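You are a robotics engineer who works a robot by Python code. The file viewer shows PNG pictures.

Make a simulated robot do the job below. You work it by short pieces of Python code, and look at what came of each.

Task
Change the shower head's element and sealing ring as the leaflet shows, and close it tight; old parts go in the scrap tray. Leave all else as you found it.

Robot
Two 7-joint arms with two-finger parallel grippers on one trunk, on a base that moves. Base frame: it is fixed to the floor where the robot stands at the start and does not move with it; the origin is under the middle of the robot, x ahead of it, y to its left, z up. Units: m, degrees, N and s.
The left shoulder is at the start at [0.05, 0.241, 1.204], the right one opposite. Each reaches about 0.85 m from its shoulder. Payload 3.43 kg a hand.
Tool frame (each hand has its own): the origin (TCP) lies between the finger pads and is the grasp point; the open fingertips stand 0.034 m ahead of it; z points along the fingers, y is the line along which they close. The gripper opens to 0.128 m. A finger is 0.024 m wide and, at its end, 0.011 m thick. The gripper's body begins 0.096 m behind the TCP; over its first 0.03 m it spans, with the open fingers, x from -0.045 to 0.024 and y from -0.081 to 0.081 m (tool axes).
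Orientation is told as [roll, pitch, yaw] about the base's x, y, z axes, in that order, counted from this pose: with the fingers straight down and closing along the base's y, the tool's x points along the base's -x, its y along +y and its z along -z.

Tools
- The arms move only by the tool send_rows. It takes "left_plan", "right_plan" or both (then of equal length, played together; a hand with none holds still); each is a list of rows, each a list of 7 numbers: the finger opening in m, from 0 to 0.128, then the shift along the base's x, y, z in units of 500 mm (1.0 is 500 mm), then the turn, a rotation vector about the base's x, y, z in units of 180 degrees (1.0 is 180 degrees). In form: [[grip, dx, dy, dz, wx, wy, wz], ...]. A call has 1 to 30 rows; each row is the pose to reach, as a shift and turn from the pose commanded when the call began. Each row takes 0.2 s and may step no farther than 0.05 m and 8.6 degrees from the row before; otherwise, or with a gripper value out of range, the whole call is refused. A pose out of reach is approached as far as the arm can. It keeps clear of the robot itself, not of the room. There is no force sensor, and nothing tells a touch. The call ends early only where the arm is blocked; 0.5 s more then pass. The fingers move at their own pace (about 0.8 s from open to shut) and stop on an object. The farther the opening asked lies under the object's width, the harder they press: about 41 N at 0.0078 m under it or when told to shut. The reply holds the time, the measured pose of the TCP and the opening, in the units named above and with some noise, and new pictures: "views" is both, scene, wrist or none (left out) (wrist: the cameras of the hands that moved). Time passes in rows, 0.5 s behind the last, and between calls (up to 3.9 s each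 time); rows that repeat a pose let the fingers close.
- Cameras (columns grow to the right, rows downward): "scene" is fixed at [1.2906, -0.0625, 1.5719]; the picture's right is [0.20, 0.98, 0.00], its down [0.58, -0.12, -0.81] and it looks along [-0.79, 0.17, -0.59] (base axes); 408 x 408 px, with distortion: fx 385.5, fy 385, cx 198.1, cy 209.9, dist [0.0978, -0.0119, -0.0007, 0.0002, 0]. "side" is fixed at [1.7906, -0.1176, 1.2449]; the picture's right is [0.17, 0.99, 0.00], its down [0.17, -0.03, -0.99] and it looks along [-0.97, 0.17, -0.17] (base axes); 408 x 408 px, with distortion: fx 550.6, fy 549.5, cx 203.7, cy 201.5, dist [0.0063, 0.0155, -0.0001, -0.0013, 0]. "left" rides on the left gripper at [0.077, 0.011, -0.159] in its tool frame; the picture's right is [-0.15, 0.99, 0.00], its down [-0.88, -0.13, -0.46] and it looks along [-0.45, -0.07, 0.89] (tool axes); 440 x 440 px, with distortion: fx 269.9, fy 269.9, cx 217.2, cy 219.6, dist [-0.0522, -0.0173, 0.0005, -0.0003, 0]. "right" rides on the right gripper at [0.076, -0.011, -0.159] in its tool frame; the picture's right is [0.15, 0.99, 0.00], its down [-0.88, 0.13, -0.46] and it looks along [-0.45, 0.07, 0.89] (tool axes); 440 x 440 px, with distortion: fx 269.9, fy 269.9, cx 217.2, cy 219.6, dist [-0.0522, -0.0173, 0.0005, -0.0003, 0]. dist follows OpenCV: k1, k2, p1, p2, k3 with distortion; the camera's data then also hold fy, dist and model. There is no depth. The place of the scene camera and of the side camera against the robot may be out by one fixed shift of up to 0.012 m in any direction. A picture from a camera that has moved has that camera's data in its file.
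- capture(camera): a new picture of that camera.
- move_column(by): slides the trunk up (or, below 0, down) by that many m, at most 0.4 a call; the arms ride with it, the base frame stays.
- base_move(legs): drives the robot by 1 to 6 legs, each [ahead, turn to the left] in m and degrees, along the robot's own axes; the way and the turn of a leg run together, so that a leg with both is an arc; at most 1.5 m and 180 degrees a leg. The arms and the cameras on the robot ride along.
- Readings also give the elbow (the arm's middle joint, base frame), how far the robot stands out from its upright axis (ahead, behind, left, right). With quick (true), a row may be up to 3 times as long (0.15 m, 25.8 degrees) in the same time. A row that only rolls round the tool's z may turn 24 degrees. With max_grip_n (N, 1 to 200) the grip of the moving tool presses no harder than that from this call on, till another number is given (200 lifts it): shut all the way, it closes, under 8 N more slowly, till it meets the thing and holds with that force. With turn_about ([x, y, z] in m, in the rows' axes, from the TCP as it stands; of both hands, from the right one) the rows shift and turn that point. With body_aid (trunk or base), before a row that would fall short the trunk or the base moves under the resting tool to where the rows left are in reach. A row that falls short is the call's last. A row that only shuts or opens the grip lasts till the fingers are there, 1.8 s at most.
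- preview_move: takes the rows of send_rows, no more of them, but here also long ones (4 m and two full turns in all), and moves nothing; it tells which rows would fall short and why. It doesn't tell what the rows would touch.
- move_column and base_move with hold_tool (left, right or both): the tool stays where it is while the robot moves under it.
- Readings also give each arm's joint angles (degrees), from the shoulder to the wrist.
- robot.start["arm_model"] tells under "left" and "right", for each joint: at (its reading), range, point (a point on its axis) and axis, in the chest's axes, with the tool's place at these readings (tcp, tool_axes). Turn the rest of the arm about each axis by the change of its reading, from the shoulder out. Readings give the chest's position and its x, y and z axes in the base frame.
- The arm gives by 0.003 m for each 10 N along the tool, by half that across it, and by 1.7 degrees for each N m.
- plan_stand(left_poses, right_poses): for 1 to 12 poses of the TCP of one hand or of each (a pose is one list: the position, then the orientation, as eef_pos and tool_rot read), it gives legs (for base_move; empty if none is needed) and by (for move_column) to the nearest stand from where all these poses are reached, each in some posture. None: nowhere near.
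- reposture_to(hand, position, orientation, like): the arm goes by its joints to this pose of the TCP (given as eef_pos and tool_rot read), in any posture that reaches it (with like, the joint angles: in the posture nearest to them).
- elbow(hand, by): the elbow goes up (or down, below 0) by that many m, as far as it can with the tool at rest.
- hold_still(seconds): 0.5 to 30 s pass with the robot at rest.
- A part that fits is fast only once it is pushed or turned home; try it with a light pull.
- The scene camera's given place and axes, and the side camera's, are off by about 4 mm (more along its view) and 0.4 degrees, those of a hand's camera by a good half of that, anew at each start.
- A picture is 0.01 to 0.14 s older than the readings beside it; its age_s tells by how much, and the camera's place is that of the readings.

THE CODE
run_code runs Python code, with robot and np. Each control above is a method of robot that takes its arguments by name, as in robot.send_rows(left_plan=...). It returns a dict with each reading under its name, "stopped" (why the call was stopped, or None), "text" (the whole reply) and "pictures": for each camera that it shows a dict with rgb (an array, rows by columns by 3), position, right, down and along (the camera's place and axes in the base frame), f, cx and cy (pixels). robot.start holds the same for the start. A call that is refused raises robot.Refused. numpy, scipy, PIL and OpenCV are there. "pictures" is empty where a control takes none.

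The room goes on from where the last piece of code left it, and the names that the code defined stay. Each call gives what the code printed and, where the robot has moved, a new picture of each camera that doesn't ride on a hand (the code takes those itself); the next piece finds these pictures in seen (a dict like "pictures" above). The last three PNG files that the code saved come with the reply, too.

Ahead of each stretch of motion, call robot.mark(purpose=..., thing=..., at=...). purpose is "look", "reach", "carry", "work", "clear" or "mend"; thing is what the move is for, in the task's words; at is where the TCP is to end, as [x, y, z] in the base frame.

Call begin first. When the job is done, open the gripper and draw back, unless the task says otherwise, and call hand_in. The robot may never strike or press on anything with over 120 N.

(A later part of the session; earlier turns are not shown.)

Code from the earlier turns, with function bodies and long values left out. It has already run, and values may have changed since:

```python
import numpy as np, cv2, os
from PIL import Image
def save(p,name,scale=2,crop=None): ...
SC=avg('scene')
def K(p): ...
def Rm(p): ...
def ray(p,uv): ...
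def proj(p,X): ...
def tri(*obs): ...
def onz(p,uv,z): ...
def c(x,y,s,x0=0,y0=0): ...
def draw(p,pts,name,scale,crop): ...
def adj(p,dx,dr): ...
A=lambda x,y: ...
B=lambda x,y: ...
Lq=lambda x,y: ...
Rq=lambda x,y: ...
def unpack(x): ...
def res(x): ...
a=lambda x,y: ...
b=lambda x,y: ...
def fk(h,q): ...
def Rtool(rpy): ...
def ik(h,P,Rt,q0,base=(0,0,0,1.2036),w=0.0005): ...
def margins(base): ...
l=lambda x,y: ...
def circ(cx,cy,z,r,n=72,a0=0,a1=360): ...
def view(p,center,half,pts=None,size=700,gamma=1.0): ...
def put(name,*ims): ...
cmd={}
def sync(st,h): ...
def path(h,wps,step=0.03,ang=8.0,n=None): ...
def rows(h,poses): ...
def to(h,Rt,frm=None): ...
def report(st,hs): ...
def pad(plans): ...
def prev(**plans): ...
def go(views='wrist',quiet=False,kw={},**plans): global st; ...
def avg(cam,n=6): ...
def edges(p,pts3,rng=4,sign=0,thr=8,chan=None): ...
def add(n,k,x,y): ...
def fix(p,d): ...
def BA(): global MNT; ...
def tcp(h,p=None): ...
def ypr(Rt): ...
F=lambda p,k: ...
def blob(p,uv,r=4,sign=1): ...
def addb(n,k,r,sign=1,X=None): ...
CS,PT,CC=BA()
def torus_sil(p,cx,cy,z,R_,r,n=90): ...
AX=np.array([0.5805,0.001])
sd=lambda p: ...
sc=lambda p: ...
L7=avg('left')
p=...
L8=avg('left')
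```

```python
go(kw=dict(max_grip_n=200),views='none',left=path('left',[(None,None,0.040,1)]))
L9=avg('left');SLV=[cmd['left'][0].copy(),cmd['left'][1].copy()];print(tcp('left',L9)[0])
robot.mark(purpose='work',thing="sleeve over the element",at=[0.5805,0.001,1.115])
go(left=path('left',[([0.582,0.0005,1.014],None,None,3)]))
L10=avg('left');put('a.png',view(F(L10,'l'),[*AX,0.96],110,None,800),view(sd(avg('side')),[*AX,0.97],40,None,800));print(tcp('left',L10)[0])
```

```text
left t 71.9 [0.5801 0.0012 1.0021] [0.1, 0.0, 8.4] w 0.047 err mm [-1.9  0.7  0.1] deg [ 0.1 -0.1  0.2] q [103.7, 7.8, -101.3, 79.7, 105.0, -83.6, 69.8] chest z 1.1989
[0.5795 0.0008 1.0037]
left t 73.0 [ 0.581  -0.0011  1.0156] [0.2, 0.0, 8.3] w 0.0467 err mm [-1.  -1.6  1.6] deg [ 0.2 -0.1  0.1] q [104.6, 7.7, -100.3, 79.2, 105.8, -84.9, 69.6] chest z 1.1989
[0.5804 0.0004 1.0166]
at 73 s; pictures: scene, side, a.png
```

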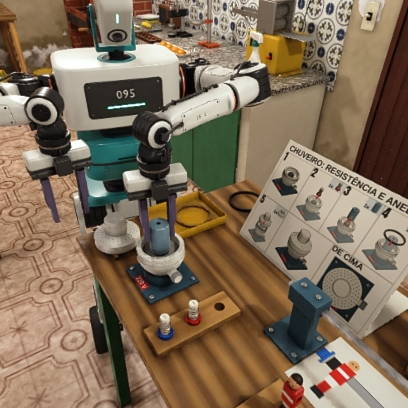

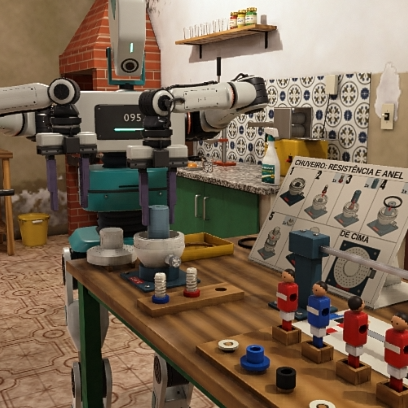

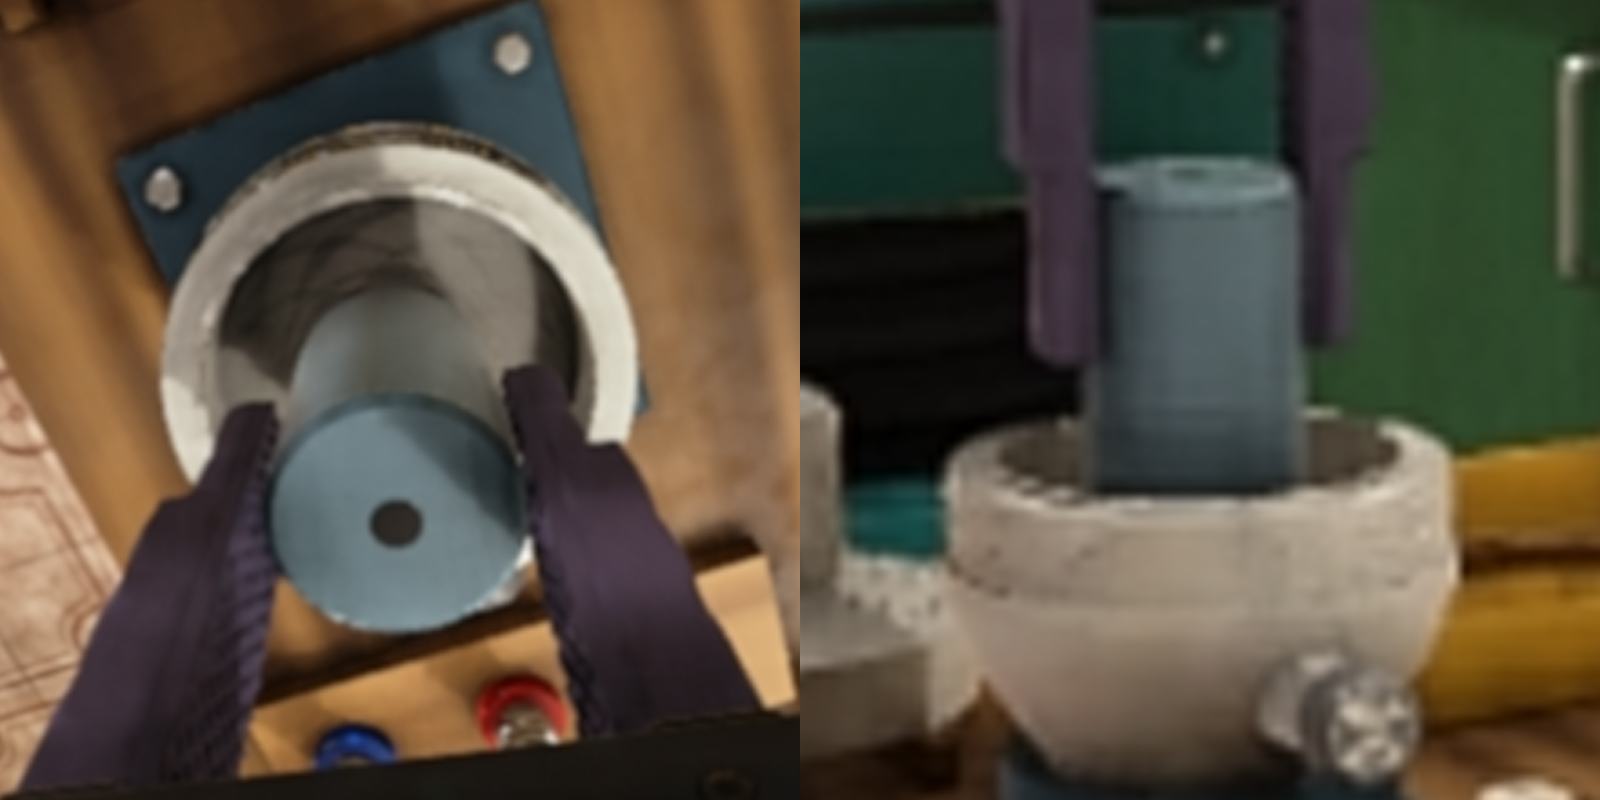

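```python
go(left=path('left',[([0.582,0.0005,1.11],None,None,5)]))
L11=avg('left');SD8=sd(avg('side'));SC8=sc(avg('scene'))
put('a.png',view(SC8,[*AX,1.0],50,None,800),view(SD8,[*AX,1.0],50,None,800));put('b.png',view(F(L11,'l'),[*AX,0.96],80,None,800));print(tcp('left',L11)[0])
```

```text
left t 74.3 [ 0.5813 -0.0004  1.1108] [0.1, 0.0, 8.3] w 0.0467 err mm [-0.7 -0.9  0.8] deg [ 0.1 -0.1  0.1] q [112.4, 6.2, -94.6, 72.4, 111.8, -94.9, 66.3] chest z 1.1975
[ 0.5818 -0.0005  1.1121]
at 74 s; pictures: scene, side, a.png, b.png
```

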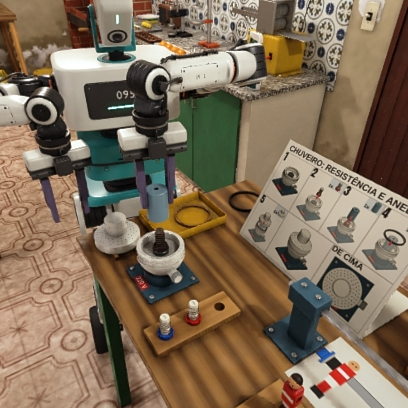

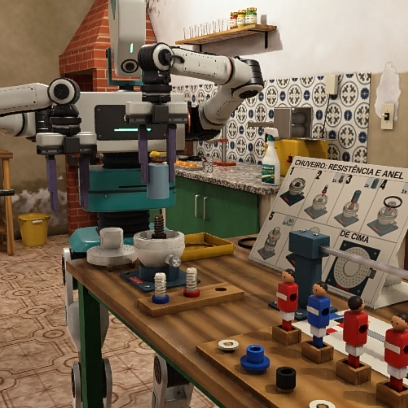

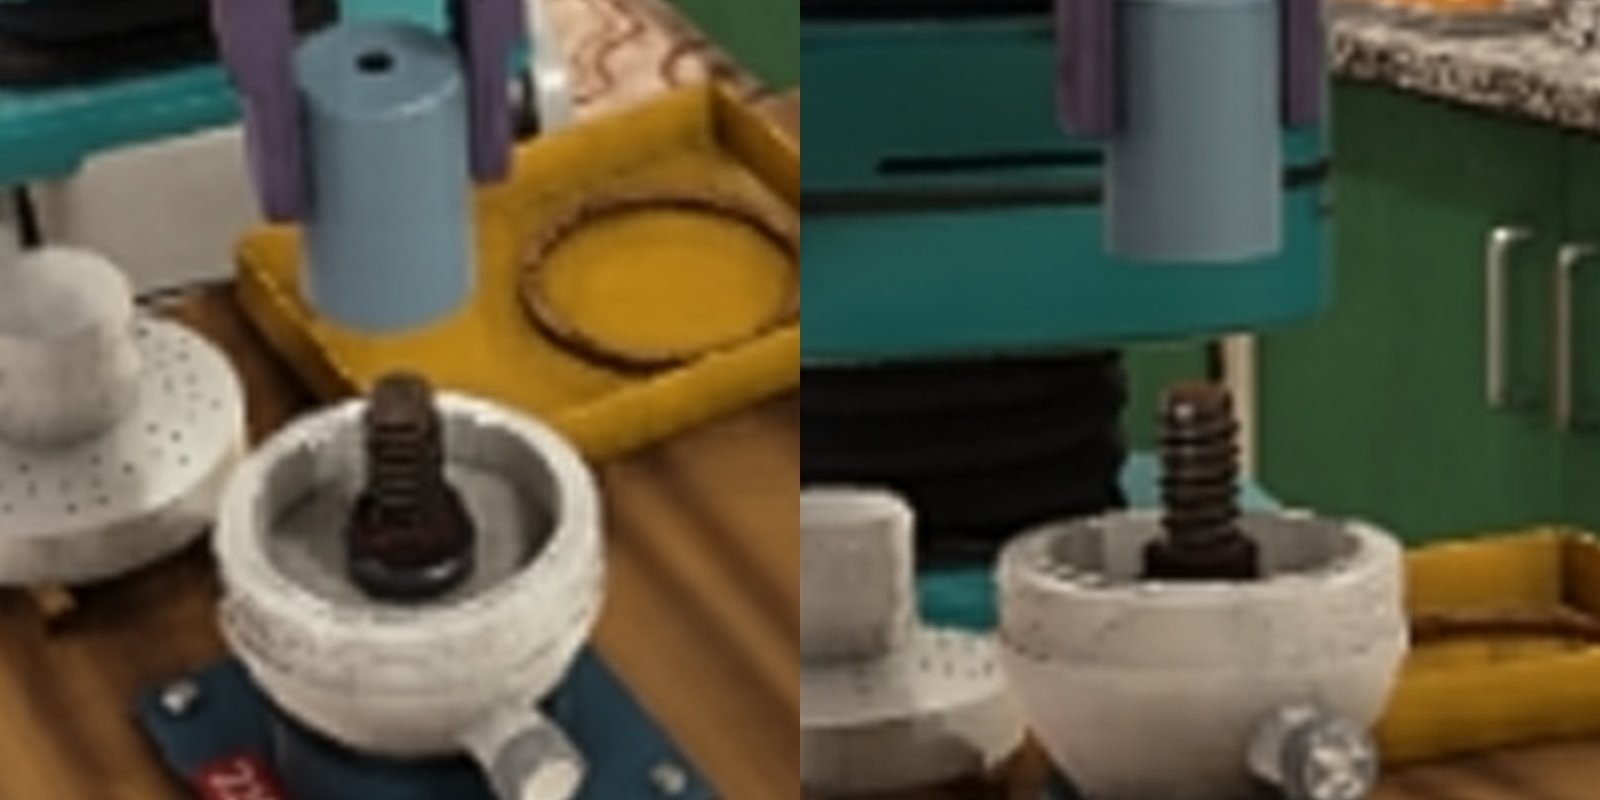

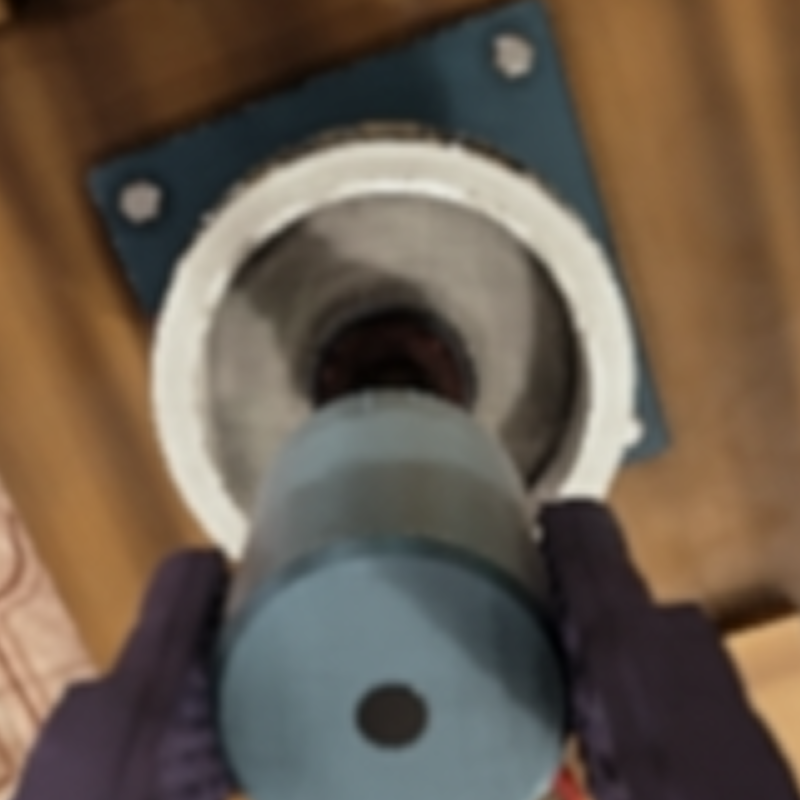

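```python
SCf,SDf=CS['SC4'],CS['SD4']
print('leaflet top-left',tri((SCf,(290,139)),(SDf,(295,156))))
def vuv(p,center,half,size,x,y):
    u=proj(p,center)[0];s=size/(2*half);return (u[0]+(x-size/2)/s,u[1]+(y-size/2)/s)
print('old top',tri((SC8,vuv(SC8,[*AX,1.0],50,800,399,388)),(SD8,vuv(SD8,[*AX,1.0],50,800,395,388))))
RT=Rtool([0,-20,31]);print(RT[:,2])
fw=np.array([np.cos(np.radians(31)),np.sin(np.radians(31)),0])
OLD=np.r_[AX,1.001]-0.005*fw
robot.mark(purpose='reach',thing="old element",at=list(OLD))
pl=path('left',[([0.555,0.07,1.115],None,None,2),([0.47,0.245,1.115],None,None,5)])
rv=to('right',RT)
pr=path('right',[([0.49,-0.19,1.05],rv*0.2,0.055,2),([0.555,-0.03,1.062],rv*0.7,0.05,6),(OLD+[-0.003,-0.002,0.05],rv*0.1,0.05,1)])
prev(left=pl,right=pr)
```

```text
leaflet top-left (array([0.4035, 0.3823, 1.1149]), [[0.0, -0.0], [-0.0, 0.0]])
old top (array([0.5786, 0.0004, 1.0031]), [[-0.3, 0.0], [0.3, 0.0]])
[ 0.2932  0.1762 -0.9397]
every row is in reach
at 74 s; pictures: scene, side
```

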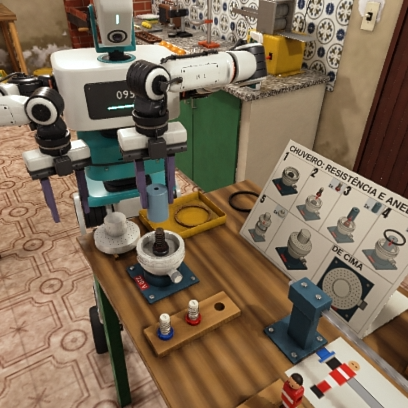

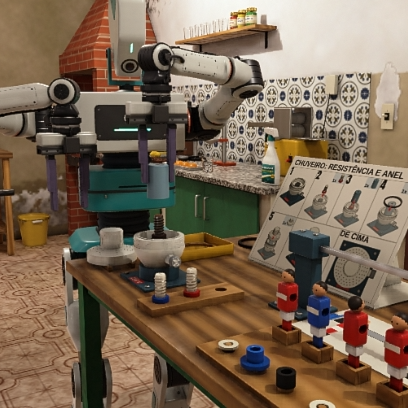

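```python
go(left=pl,right=pr)
R7=avg('right');SD9=sd(avg('side'));SC9=sc(avg('scene'))
m=np.vstack([circ(*AX,1.003,0.009,24),circ(*AX,0.956,0.047)])
put('a.png',view(F(R7,'r'),[*AX,0.98],80,m,800),view(SD9,[*AX,1.0],50,None,800))
print(tcp('right',R7)[0])
d=np.abs(SC9['rgb'].astype(int)-SC['rgb']).sum(2);Image.fromarray(np.clip(d*2,0,255).astype(np.uint8)).resize((816,816)).save('d.png')
```

```text
left t 76.6 [0.4692 0.2459 1.1151] [0.2, 0.0, 8.3] w 0.0467 err mm [-0.8  0.9  0.1] deg [ 0.2 -0.1  0.1] q [118.5, 55.0, -96.1, 110.4, 111.4, -100.6, 56.6] chest z 1.1983
right t 76.6 [ 0.5757 -0.0032  1.0503] [-0.3, -19.5, 30.9] w 0.0497 err mm [ 2.5  0.4 -0.7] deg [-0.5  0.3 -0.2] q [98.9, 21.4, -86.2, 104.2, -97.4, 85.4, -119.1] chest z 1.1983
[ 0.5748 -0.0039  1.0519]
at 77 s; pictures: scene, side, a.png, d.png
```

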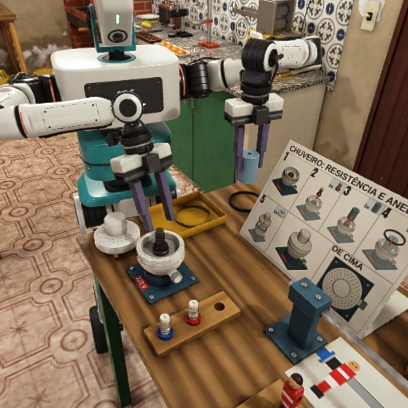

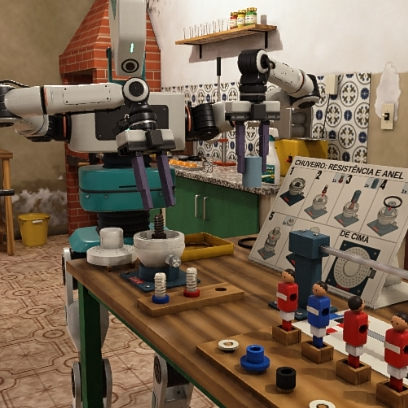

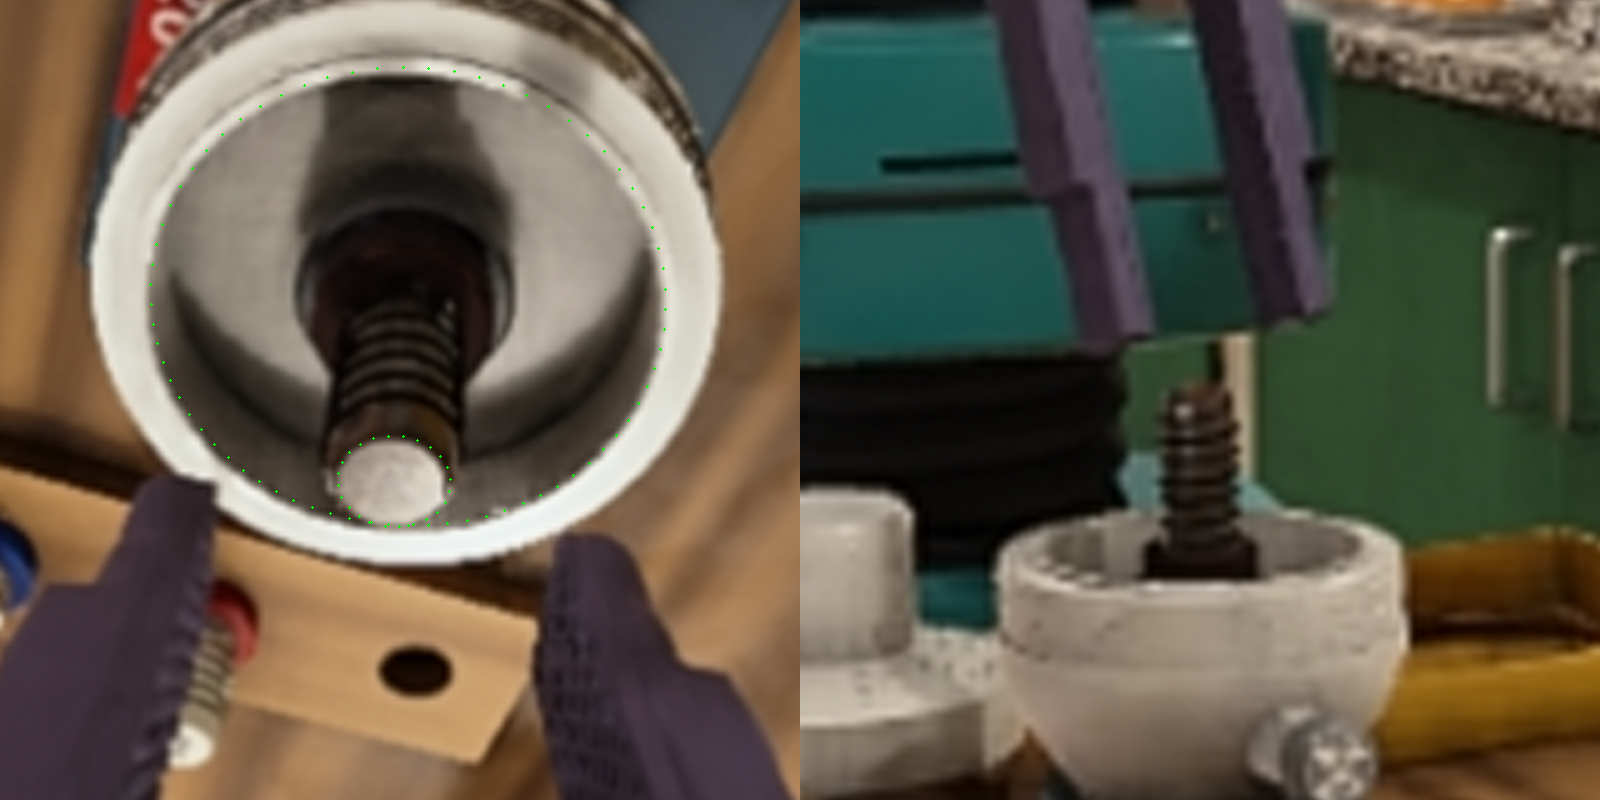

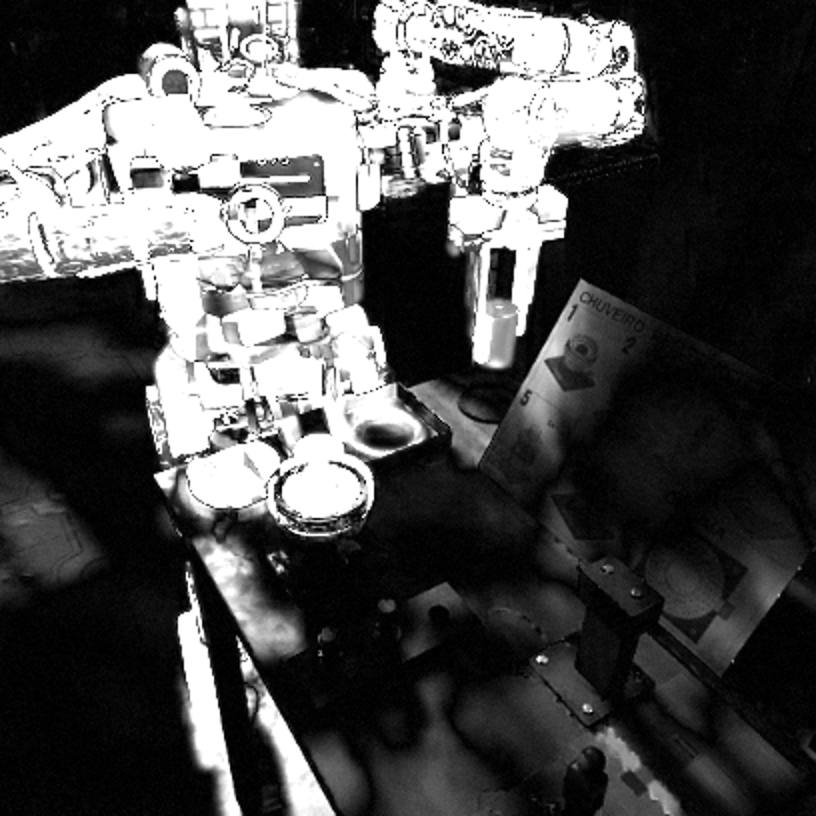

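```python
OLDc=OLD+[-0.0008,0,0]
go(views='none',right=path('right',[(OLDc,None,0.04,3)]))
Ra0=avg('right');print(tcp('right',Ra0)[0])
go(views='none',right=path('right',[(None,None,0.0,1)]))
R8=avg('right');SDo=sd(avg('side'));SCo=sc(avg('scene'));print(tcp('right',R8)[0],ypr(tcp('right',R8)[1]))
robot.mark(purpose='work',thing="old element",at=list(OLD+[0,0,0.05]))
go(right=path('right',[(OLDc+[0,0,0.010],None,None,3)]))
R9=avg('right');print(tcp('right',R9)[0])
put('a.png',view(F(R8,'r'),[*AX,0.98],80,None,700),view(F(R9,'r'),[*AX,0.98],80,None,700))
put('b.png',view(SDo,[*AX,0.98],35,None,700),view(sd(avg('side')),[*AX,0.98],35,None,700))
```

```text
right t 77.6 [ 0.578  -0.0019  1.0013] [0.1, -19.8, 31.2] w 0.0399 err mm [ 2.6 -0.3  0.3] deg [-0.   0.2  0.2] q [94.1, 21.9, -89.9, 105.6, -103.3, 80.9, -118.0] chest z 1.1983
[ 0.5766 -0.0021  1.0015]
right t 78.4 [ 0.5776 -0.0016  1.0013] [0.2, -19.8, 30.7] w 0.0193 err mm [ 2.2 -0.   0.3] deg [ 0.1  0.3 -0.2] q [94.1, 21.8, -89.9, 105.6, -103.4, 81.1, -117.3] chest z 1.1983
[ 0.5768 -0.0028  1.0022] [  0.07 -19.86  30.53]
right t 79.3 [ 0.5772 -0.0012  1.012 ] [0.2, -19.9, 30.8] w 0.0193 err mm [1.8 0.4 1. ] deg [ 0.1  0.2 -0.1] q [95.0, 21.8, -89.1, 105.4, -102.2, 81.9, -117.8] chest z 1.1984
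[ 0.5773 -0.0011  1.0131]
at 79 s; pictures: scene, side, a.png, b.png
```

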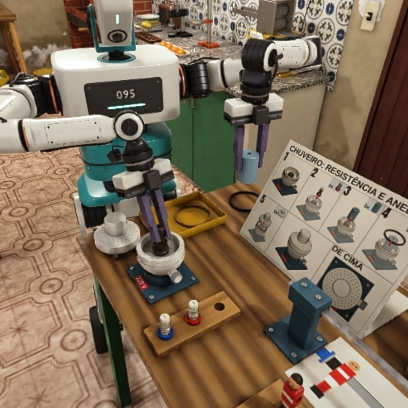

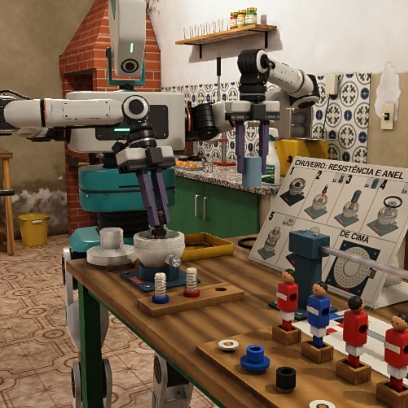

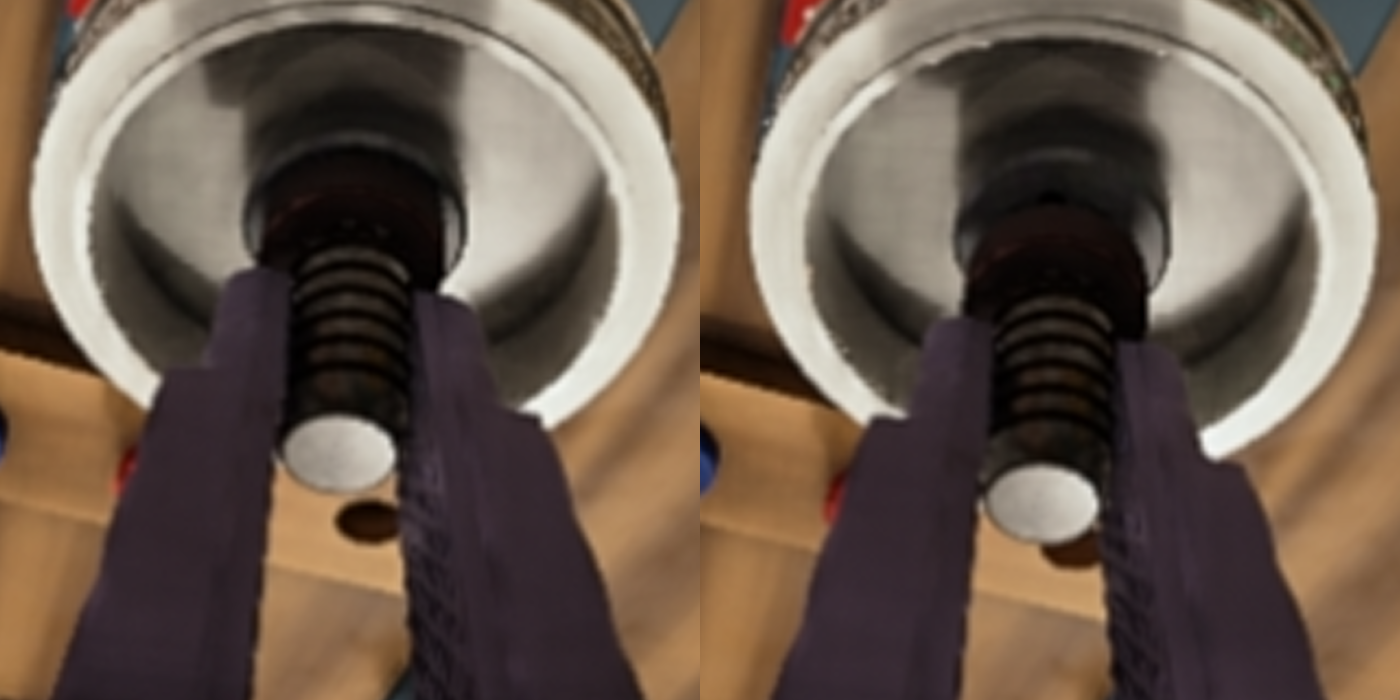

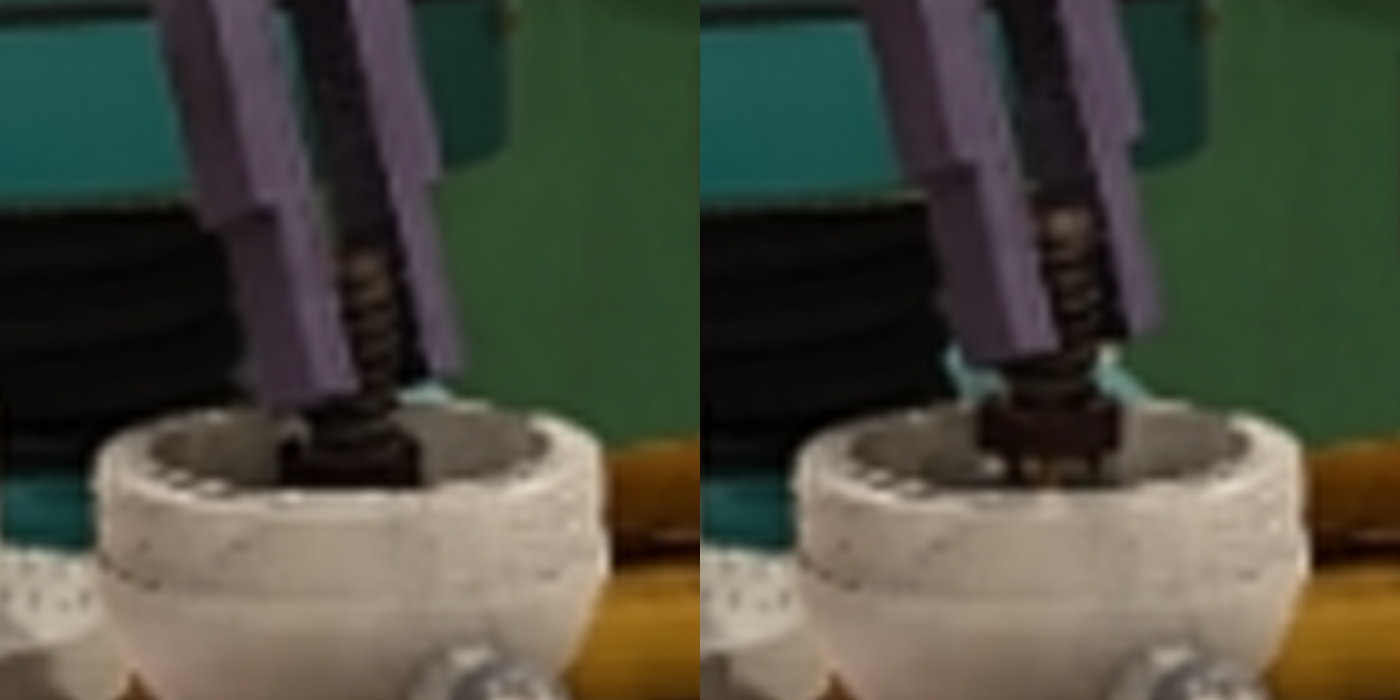

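```python
go(right=path('right',[(OLDc+[0,0,0.055],None,None,3)]))
R10=avg('right');SD10=sd(avg('side',12));SC10=sc(avg('scene',12));print(tcp('right',R10)[0])
put('a.png',view(F(R10,'r'),[*AX,0.96],60,None,900,0.6))
put('b.png',view(SD10,[*AX,0.99],25,None,700,0.6),view(SC10,[*AX,0.975],28,None,700,0.6))
```

```text
right t 80.3 [ 0.5751 -0.0003  1.0575] [0.1, -19.9, 30.8] w 0.0193 err mm [-0.3  1.3  1.5] deg [ 0.   0.1 -0.2] q [99.2, 21.1, -85.5, 103.7, -97.1, 85.7, -119.3] chest z 1.1983
[ 0.5759 -0.0008  1.0571]
at 80 s; pictures: scene, side, a.png, b.png
```

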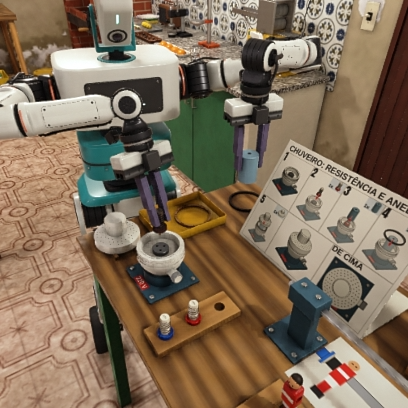

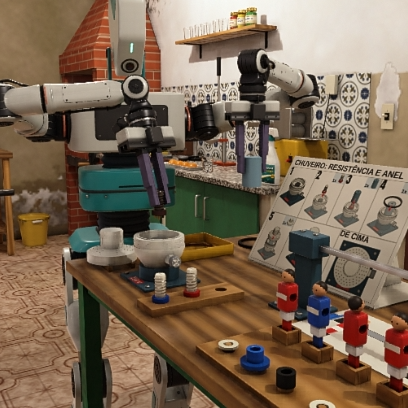

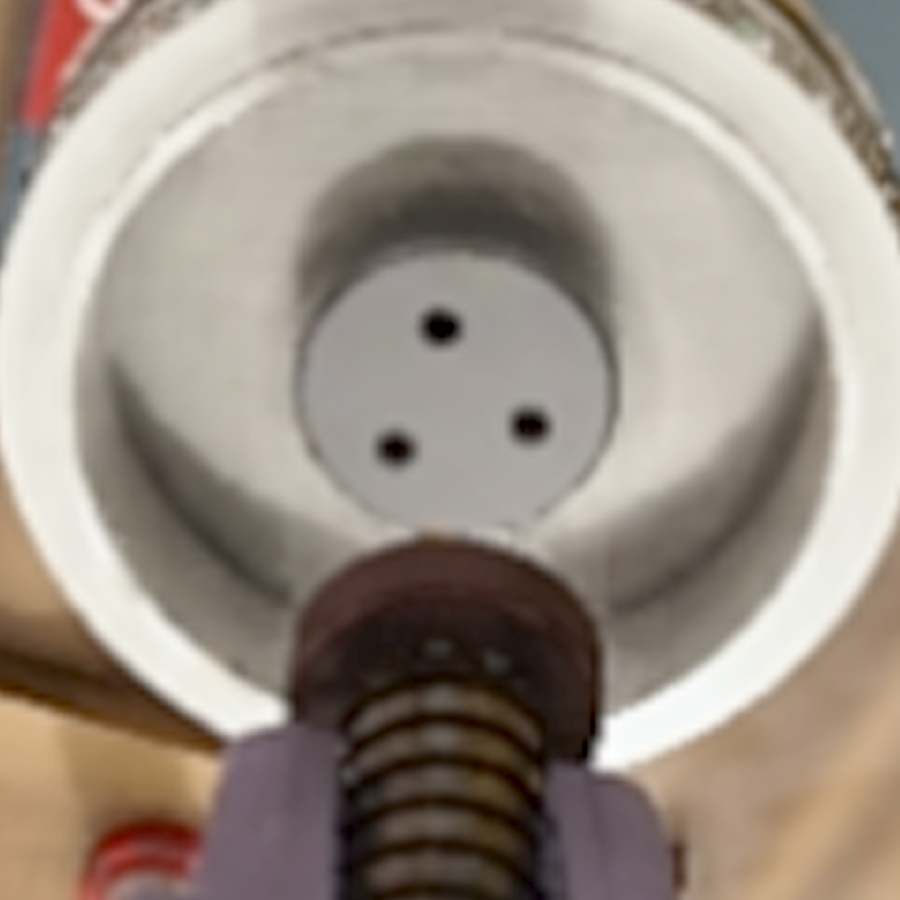

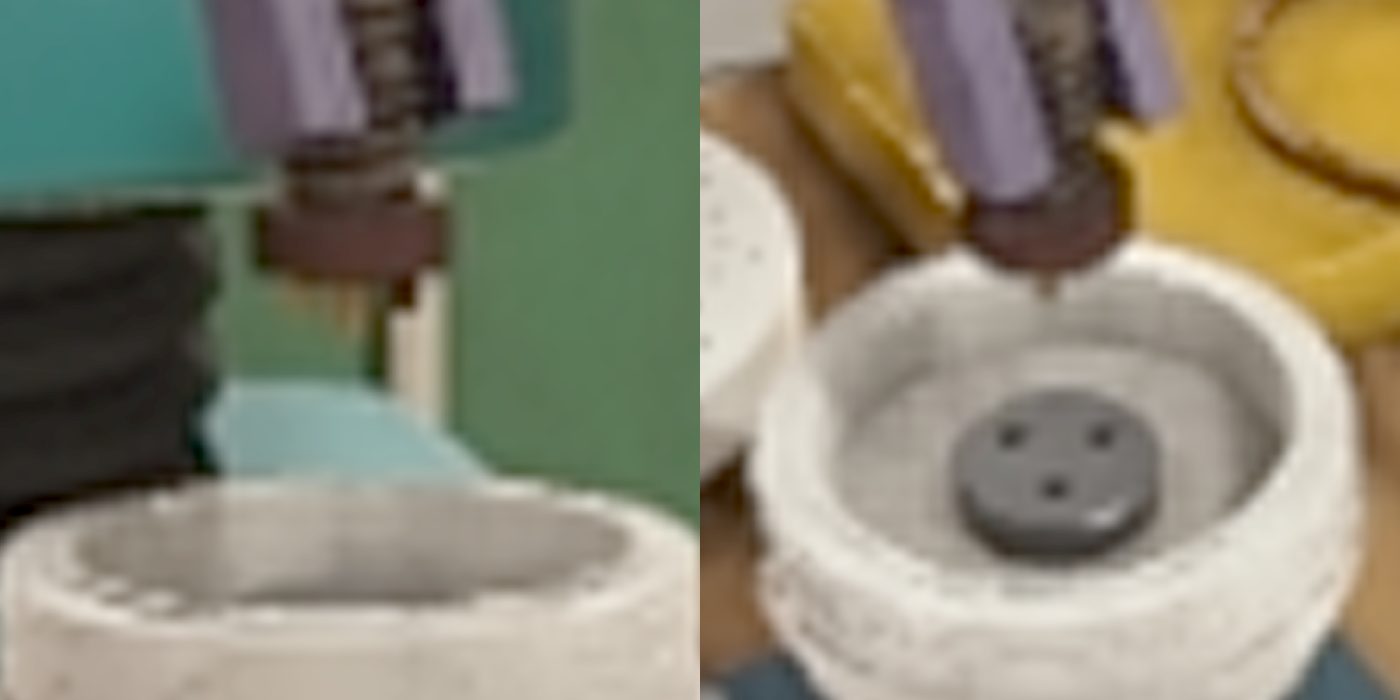

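```python
R10f=F(R10,'r')
hs=[]
for (x,y),(x2,y2) in [((441,326),(313,436)),((396,448),(354,487)),((530,425),(402,436))]:
    u=blob(R10f,vuv(R10f,[*AX,0.96],60,900,x,y),5,-1);u2=blob(SC10,vuv(SC10,[*AX,0.975],28,700,x2,y2),2.2,-1)
    X,e=tri((R10f,u),(SC10,u2));hs.append(u);print(X,e)
for z in (0.944,0.946):
    H=np.array([onz(R10f,u,z) for u in hs]);cen=H.mean(0);print(cen,np.hypot(*(H-cen)[:,:2].T),np.degrees(np.arctan2((H-cen)[:,1],(H-cen)[:,0])))
put('a.png',view(CS['R2'],PT['red']-[0,0,0.02],30,None,600),view(CS['R3'],PT['red']-[0,0,0.02],30,None,600),view(CS['L4'],PT['red']-[0,0,0.02],30,None,600))
put('b.png',view(CS['R2'],PT['blue']-[0,0,0.02],30,None,600),view(CS['R3'],PT['blue']-[0,0,0.02],30,None,600),view(F(R7,'r'),[*AX,1.003],20,None,600))
print(np.degrees(np.arctan2(*(PT['s3']-PT['s1'])[1::-1])))
```

```text
[ 0.5736 -0.0067  0.9488] [[-0.0, -0.0], [0.0, -0.0]]
[ 0.5903 -0.0006  0.9489] [[0.1, 0.0], [-0.0, 0.0]]
[0.5768 0.0101 0.9486] [[-0.1, -0.1], [0.1, -0.0]]
[0.5824 0.0025 0.944 ] [0.0104 0.0105 0.0101] [-130.8214   -8.9821  110.6444]
[0.5815 0.0019 0.946 ] [0.0102 0.0104 0.0101] [-130.6418   -9.2503  110.7112]
20.663368613109373
at 80 s; pictures: a.png, b.png
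```

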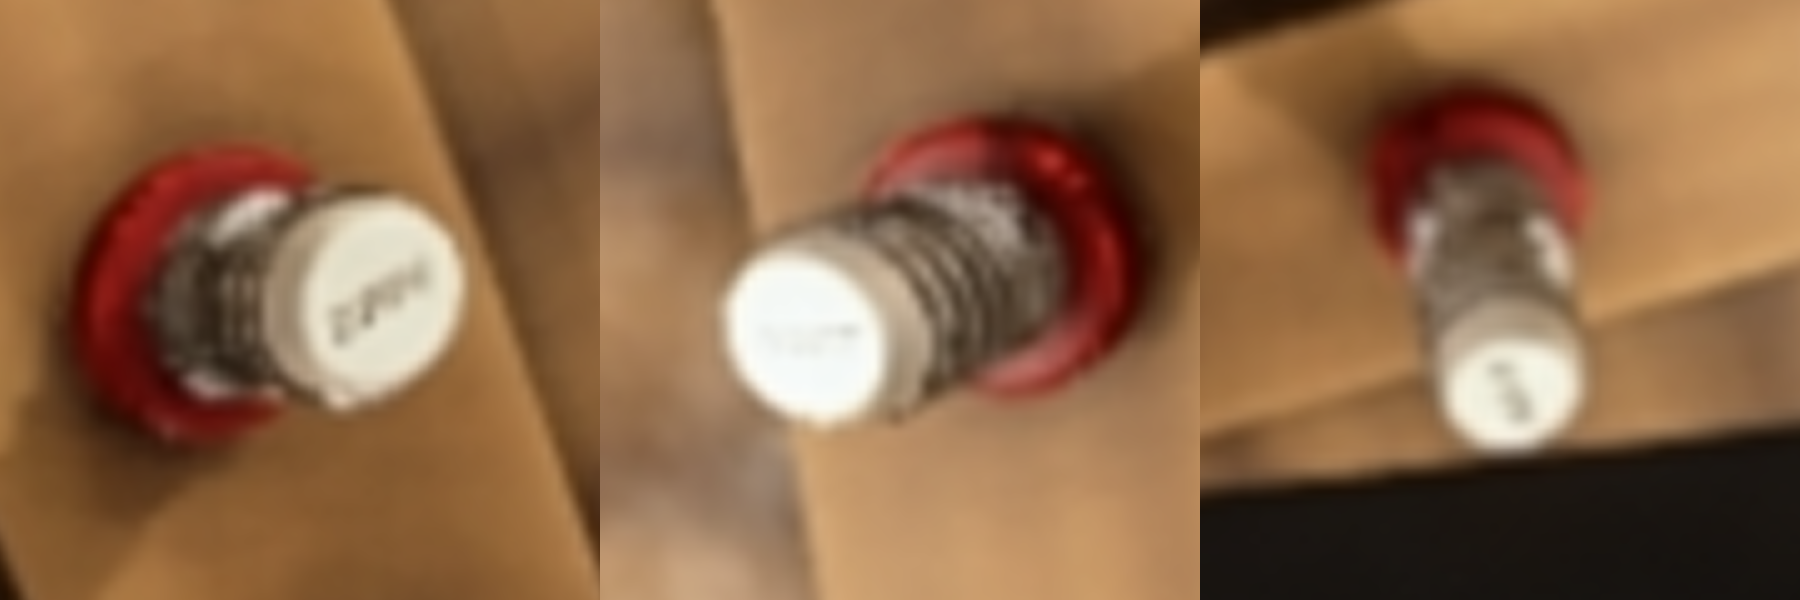

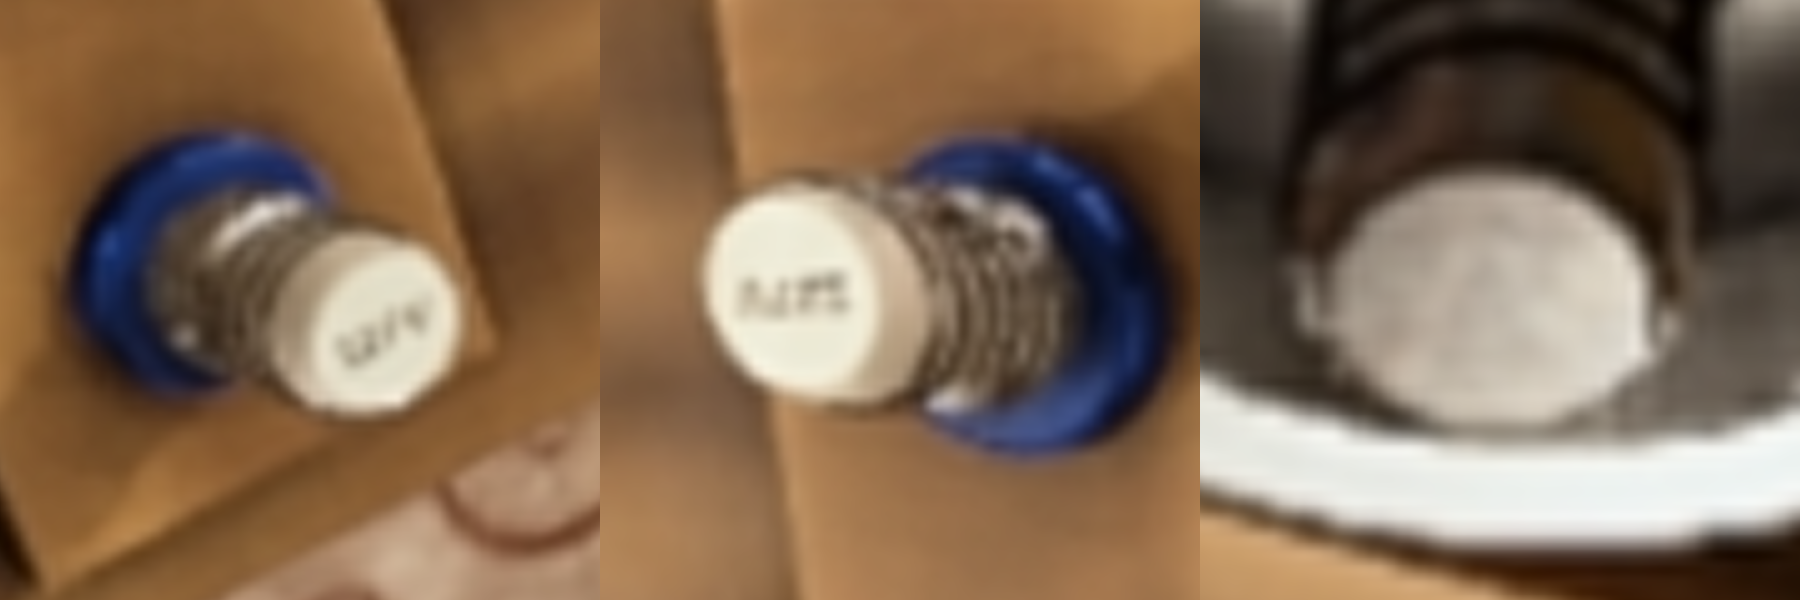

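```python
SOCK=np.array([0.5802,0.0009,0.9488])
robot.mark(purpose='carry',thing="old element",at=[0.39,0.035,0.917])
p=path('right',[([0.49,0.015,1.055],[0,0,16],None,3),([0.41,0.031,1.0],[0,0,14],None,3),([0.391,0.035,0.95],[0,0,4],None,2),([0.39,0.035,0.925],None,None,1),([0.39,0.035,0.9165],None,None,1)])
prev(right=p)
go(right=p)
R11=avg('right');save(R11,'r.png');put('a.png',view(sc(avg('scene')),[0.39,0.035,0.88],35,None,700))
```

```text
every row is in reach
right t 82.6 [0.3905 0.0357 0.9173] [0.0, -20.0, 65.1] w 0.0193 err mm [0.5 0.7 0.8] deg [ 0.  -0.   0.1] q [85.3, 13.4, -99.0, 127.2, -117.2, 74.5, -119.1] chest z 1.1984
at 83 s; pictures: scene, side, r.png, a.png
```

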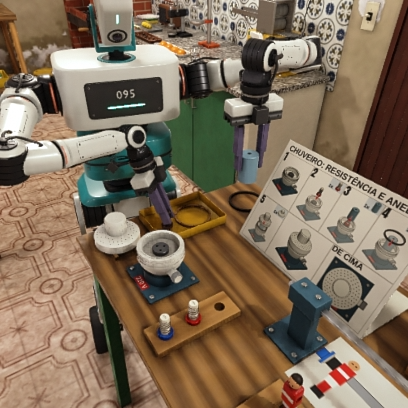

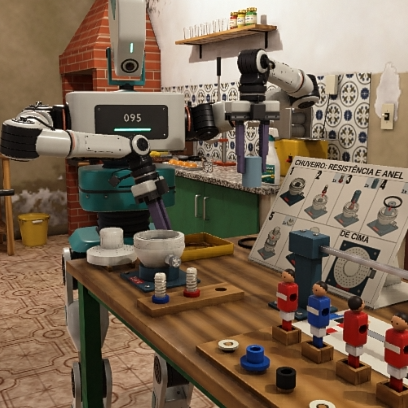

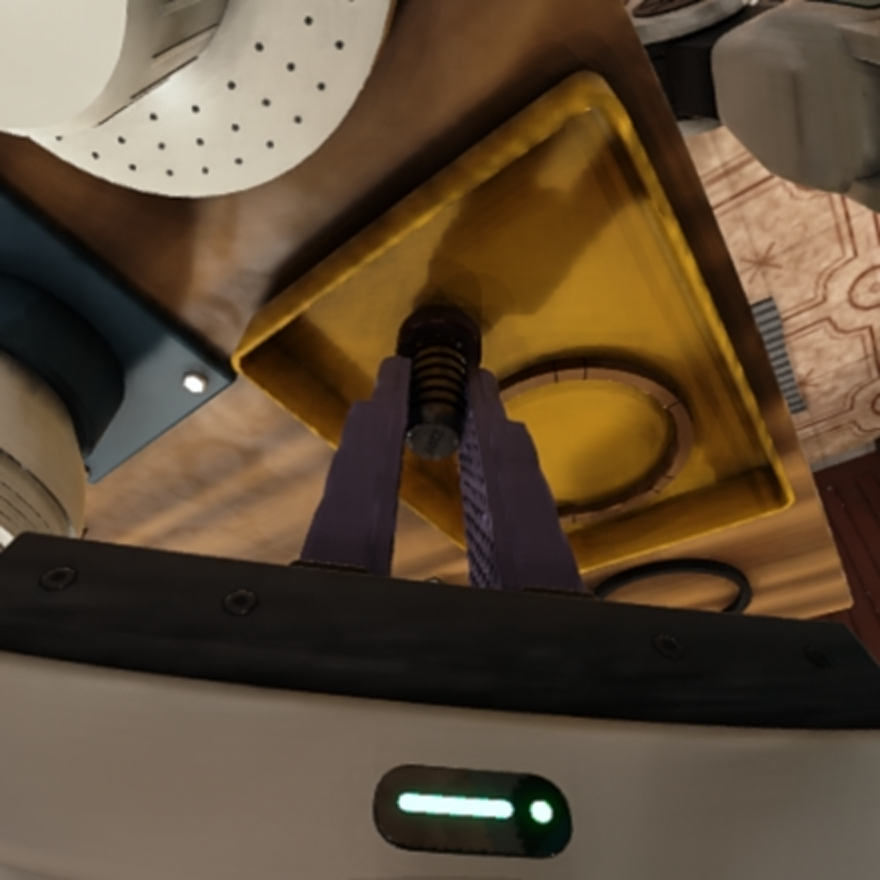

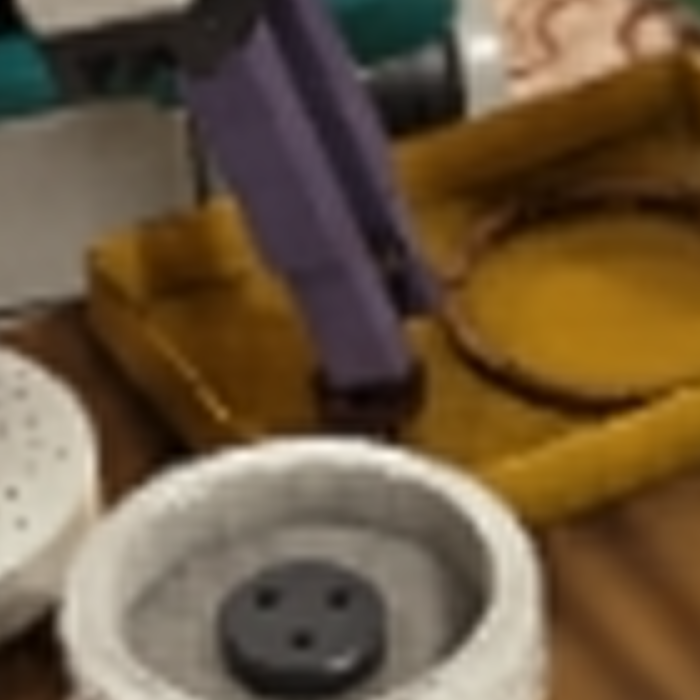

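```python
robot.mark(purpose='clear',thing="old element",at=[0.388,0.03,0.97])
go(views='none',quiet=True,right=path('right',[(None,None,0.045,1),([0.388,0.030,0.97],None,None,2)]))
NEW=np.r_[PT['red'][:2],0.920]-0.005*fw
robot.mark(purpose='reach',thing="new element",at=list(NEW))
p=path('right',[([0.43,0.02,1.02],[0,0,-8],None,2),([0.66,0.02,1.03],[0,0,-26],None,6),([0.72,0.040,1.01],None,None,2),(NEW+[-0.002,-0.001,0.05],None,None,2)])
prev(right=p)
go(right=p)
R12=F(avg('right'),'r');print(tcp('right')[0])
m=np.vstack([circ(*PT['red'],0.0085,24),circ(*PT['red'][:2],0.876,0.016,36)])
put('a.png',view(R12,PT['red']-[0,0,0.02],60,m,800),view(sd(avg('side')),PT['red'],50,None,800))
```

```text
every row is in reach
right t 87.0 [0.7365 0.0466 0.97  ] [-0.3, -19.7, 31.0] w 0.0453 err mm [ 0.7 -0.2 -0. ] deg [-0.4  0.1 -0.1] q [89.1, 3.2, -89.5, 54.9, -101.1, 72.8, -149.5] chest z 1.1983
[0.7367 0.0473 0.9705]
at 87 s; pictures: scene, side, a.png
```

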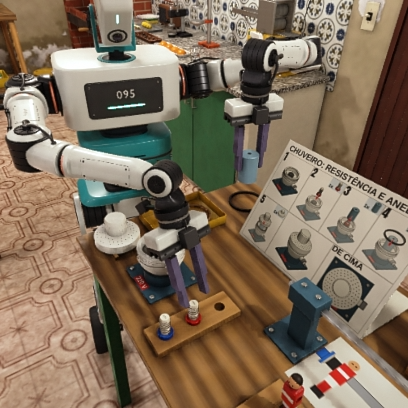

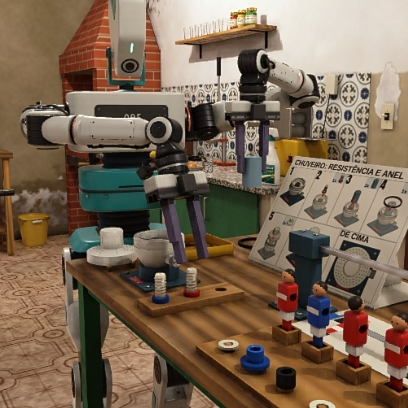

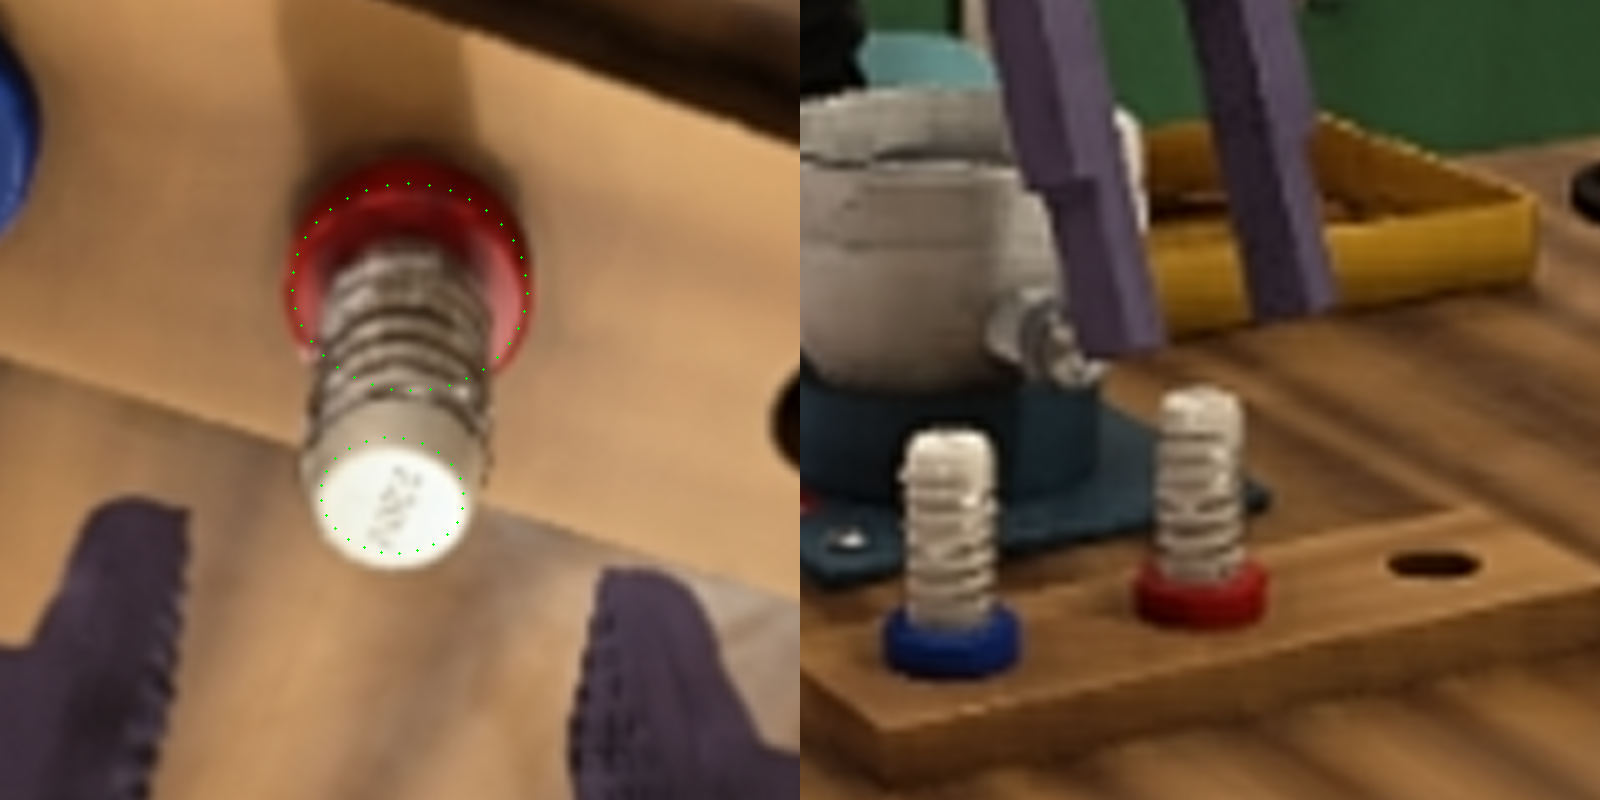

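```python
NEWc=NEW+[0.0008,0.0005,0.0003]
go(views='none',right=path('right',[(NEWc,None,0.04,3)]))
Rb0=avg('right');print(tcp('right',Rb0)[0])
def crop(p,x0,y0,x1,y1,s,g=1.0):
    im=cv2.resize(p['rgb'][y0:y1,x0:x1],None,fx=s,fy=s,interpolation=cv2.INTER_CUBIC);return (255*(im/255.)**g).astype(np.uint8)
put('a.png',crop(Ra0,180,135,260,245,8,.7),crop(Rb0,180,135,260,245,8))
def stretch(p,x0,y0,x1,y1,s):
    g=p['rgb'][y0:y1,x0:x1].astype(float).mean(2);c0=g[8:-8,8:-8];lo,hi=np.percentile(c0,[2,98]);g=np.clip((g-lo)/(hi-lo)*200+30,0,255).astype(np.uint8)
    return cv2.resize(g,None,fx=s,fy=s,interpolation=cv2.INTER_CUBIC)
put('b.png',stretch(R11,200,203,234,237,18),stretch(Rb0,200,203,234,237,18))
```

```text
right t 88.3 [0.7401 0.0484 0.92  ] [0.1, -20.0, 30.8] w 0.04 err mm [ 1.5  0.1 -0.3] deg [ 0.1  0.  -0.2] q [84.5, 2.3, -91.5, 52.6, -103.2, 67.7, -149.7] chest z 1.1983
[0.7388 0.049  0.9214]
at 88 s; pictures: scene, side, a.png, b.png
```

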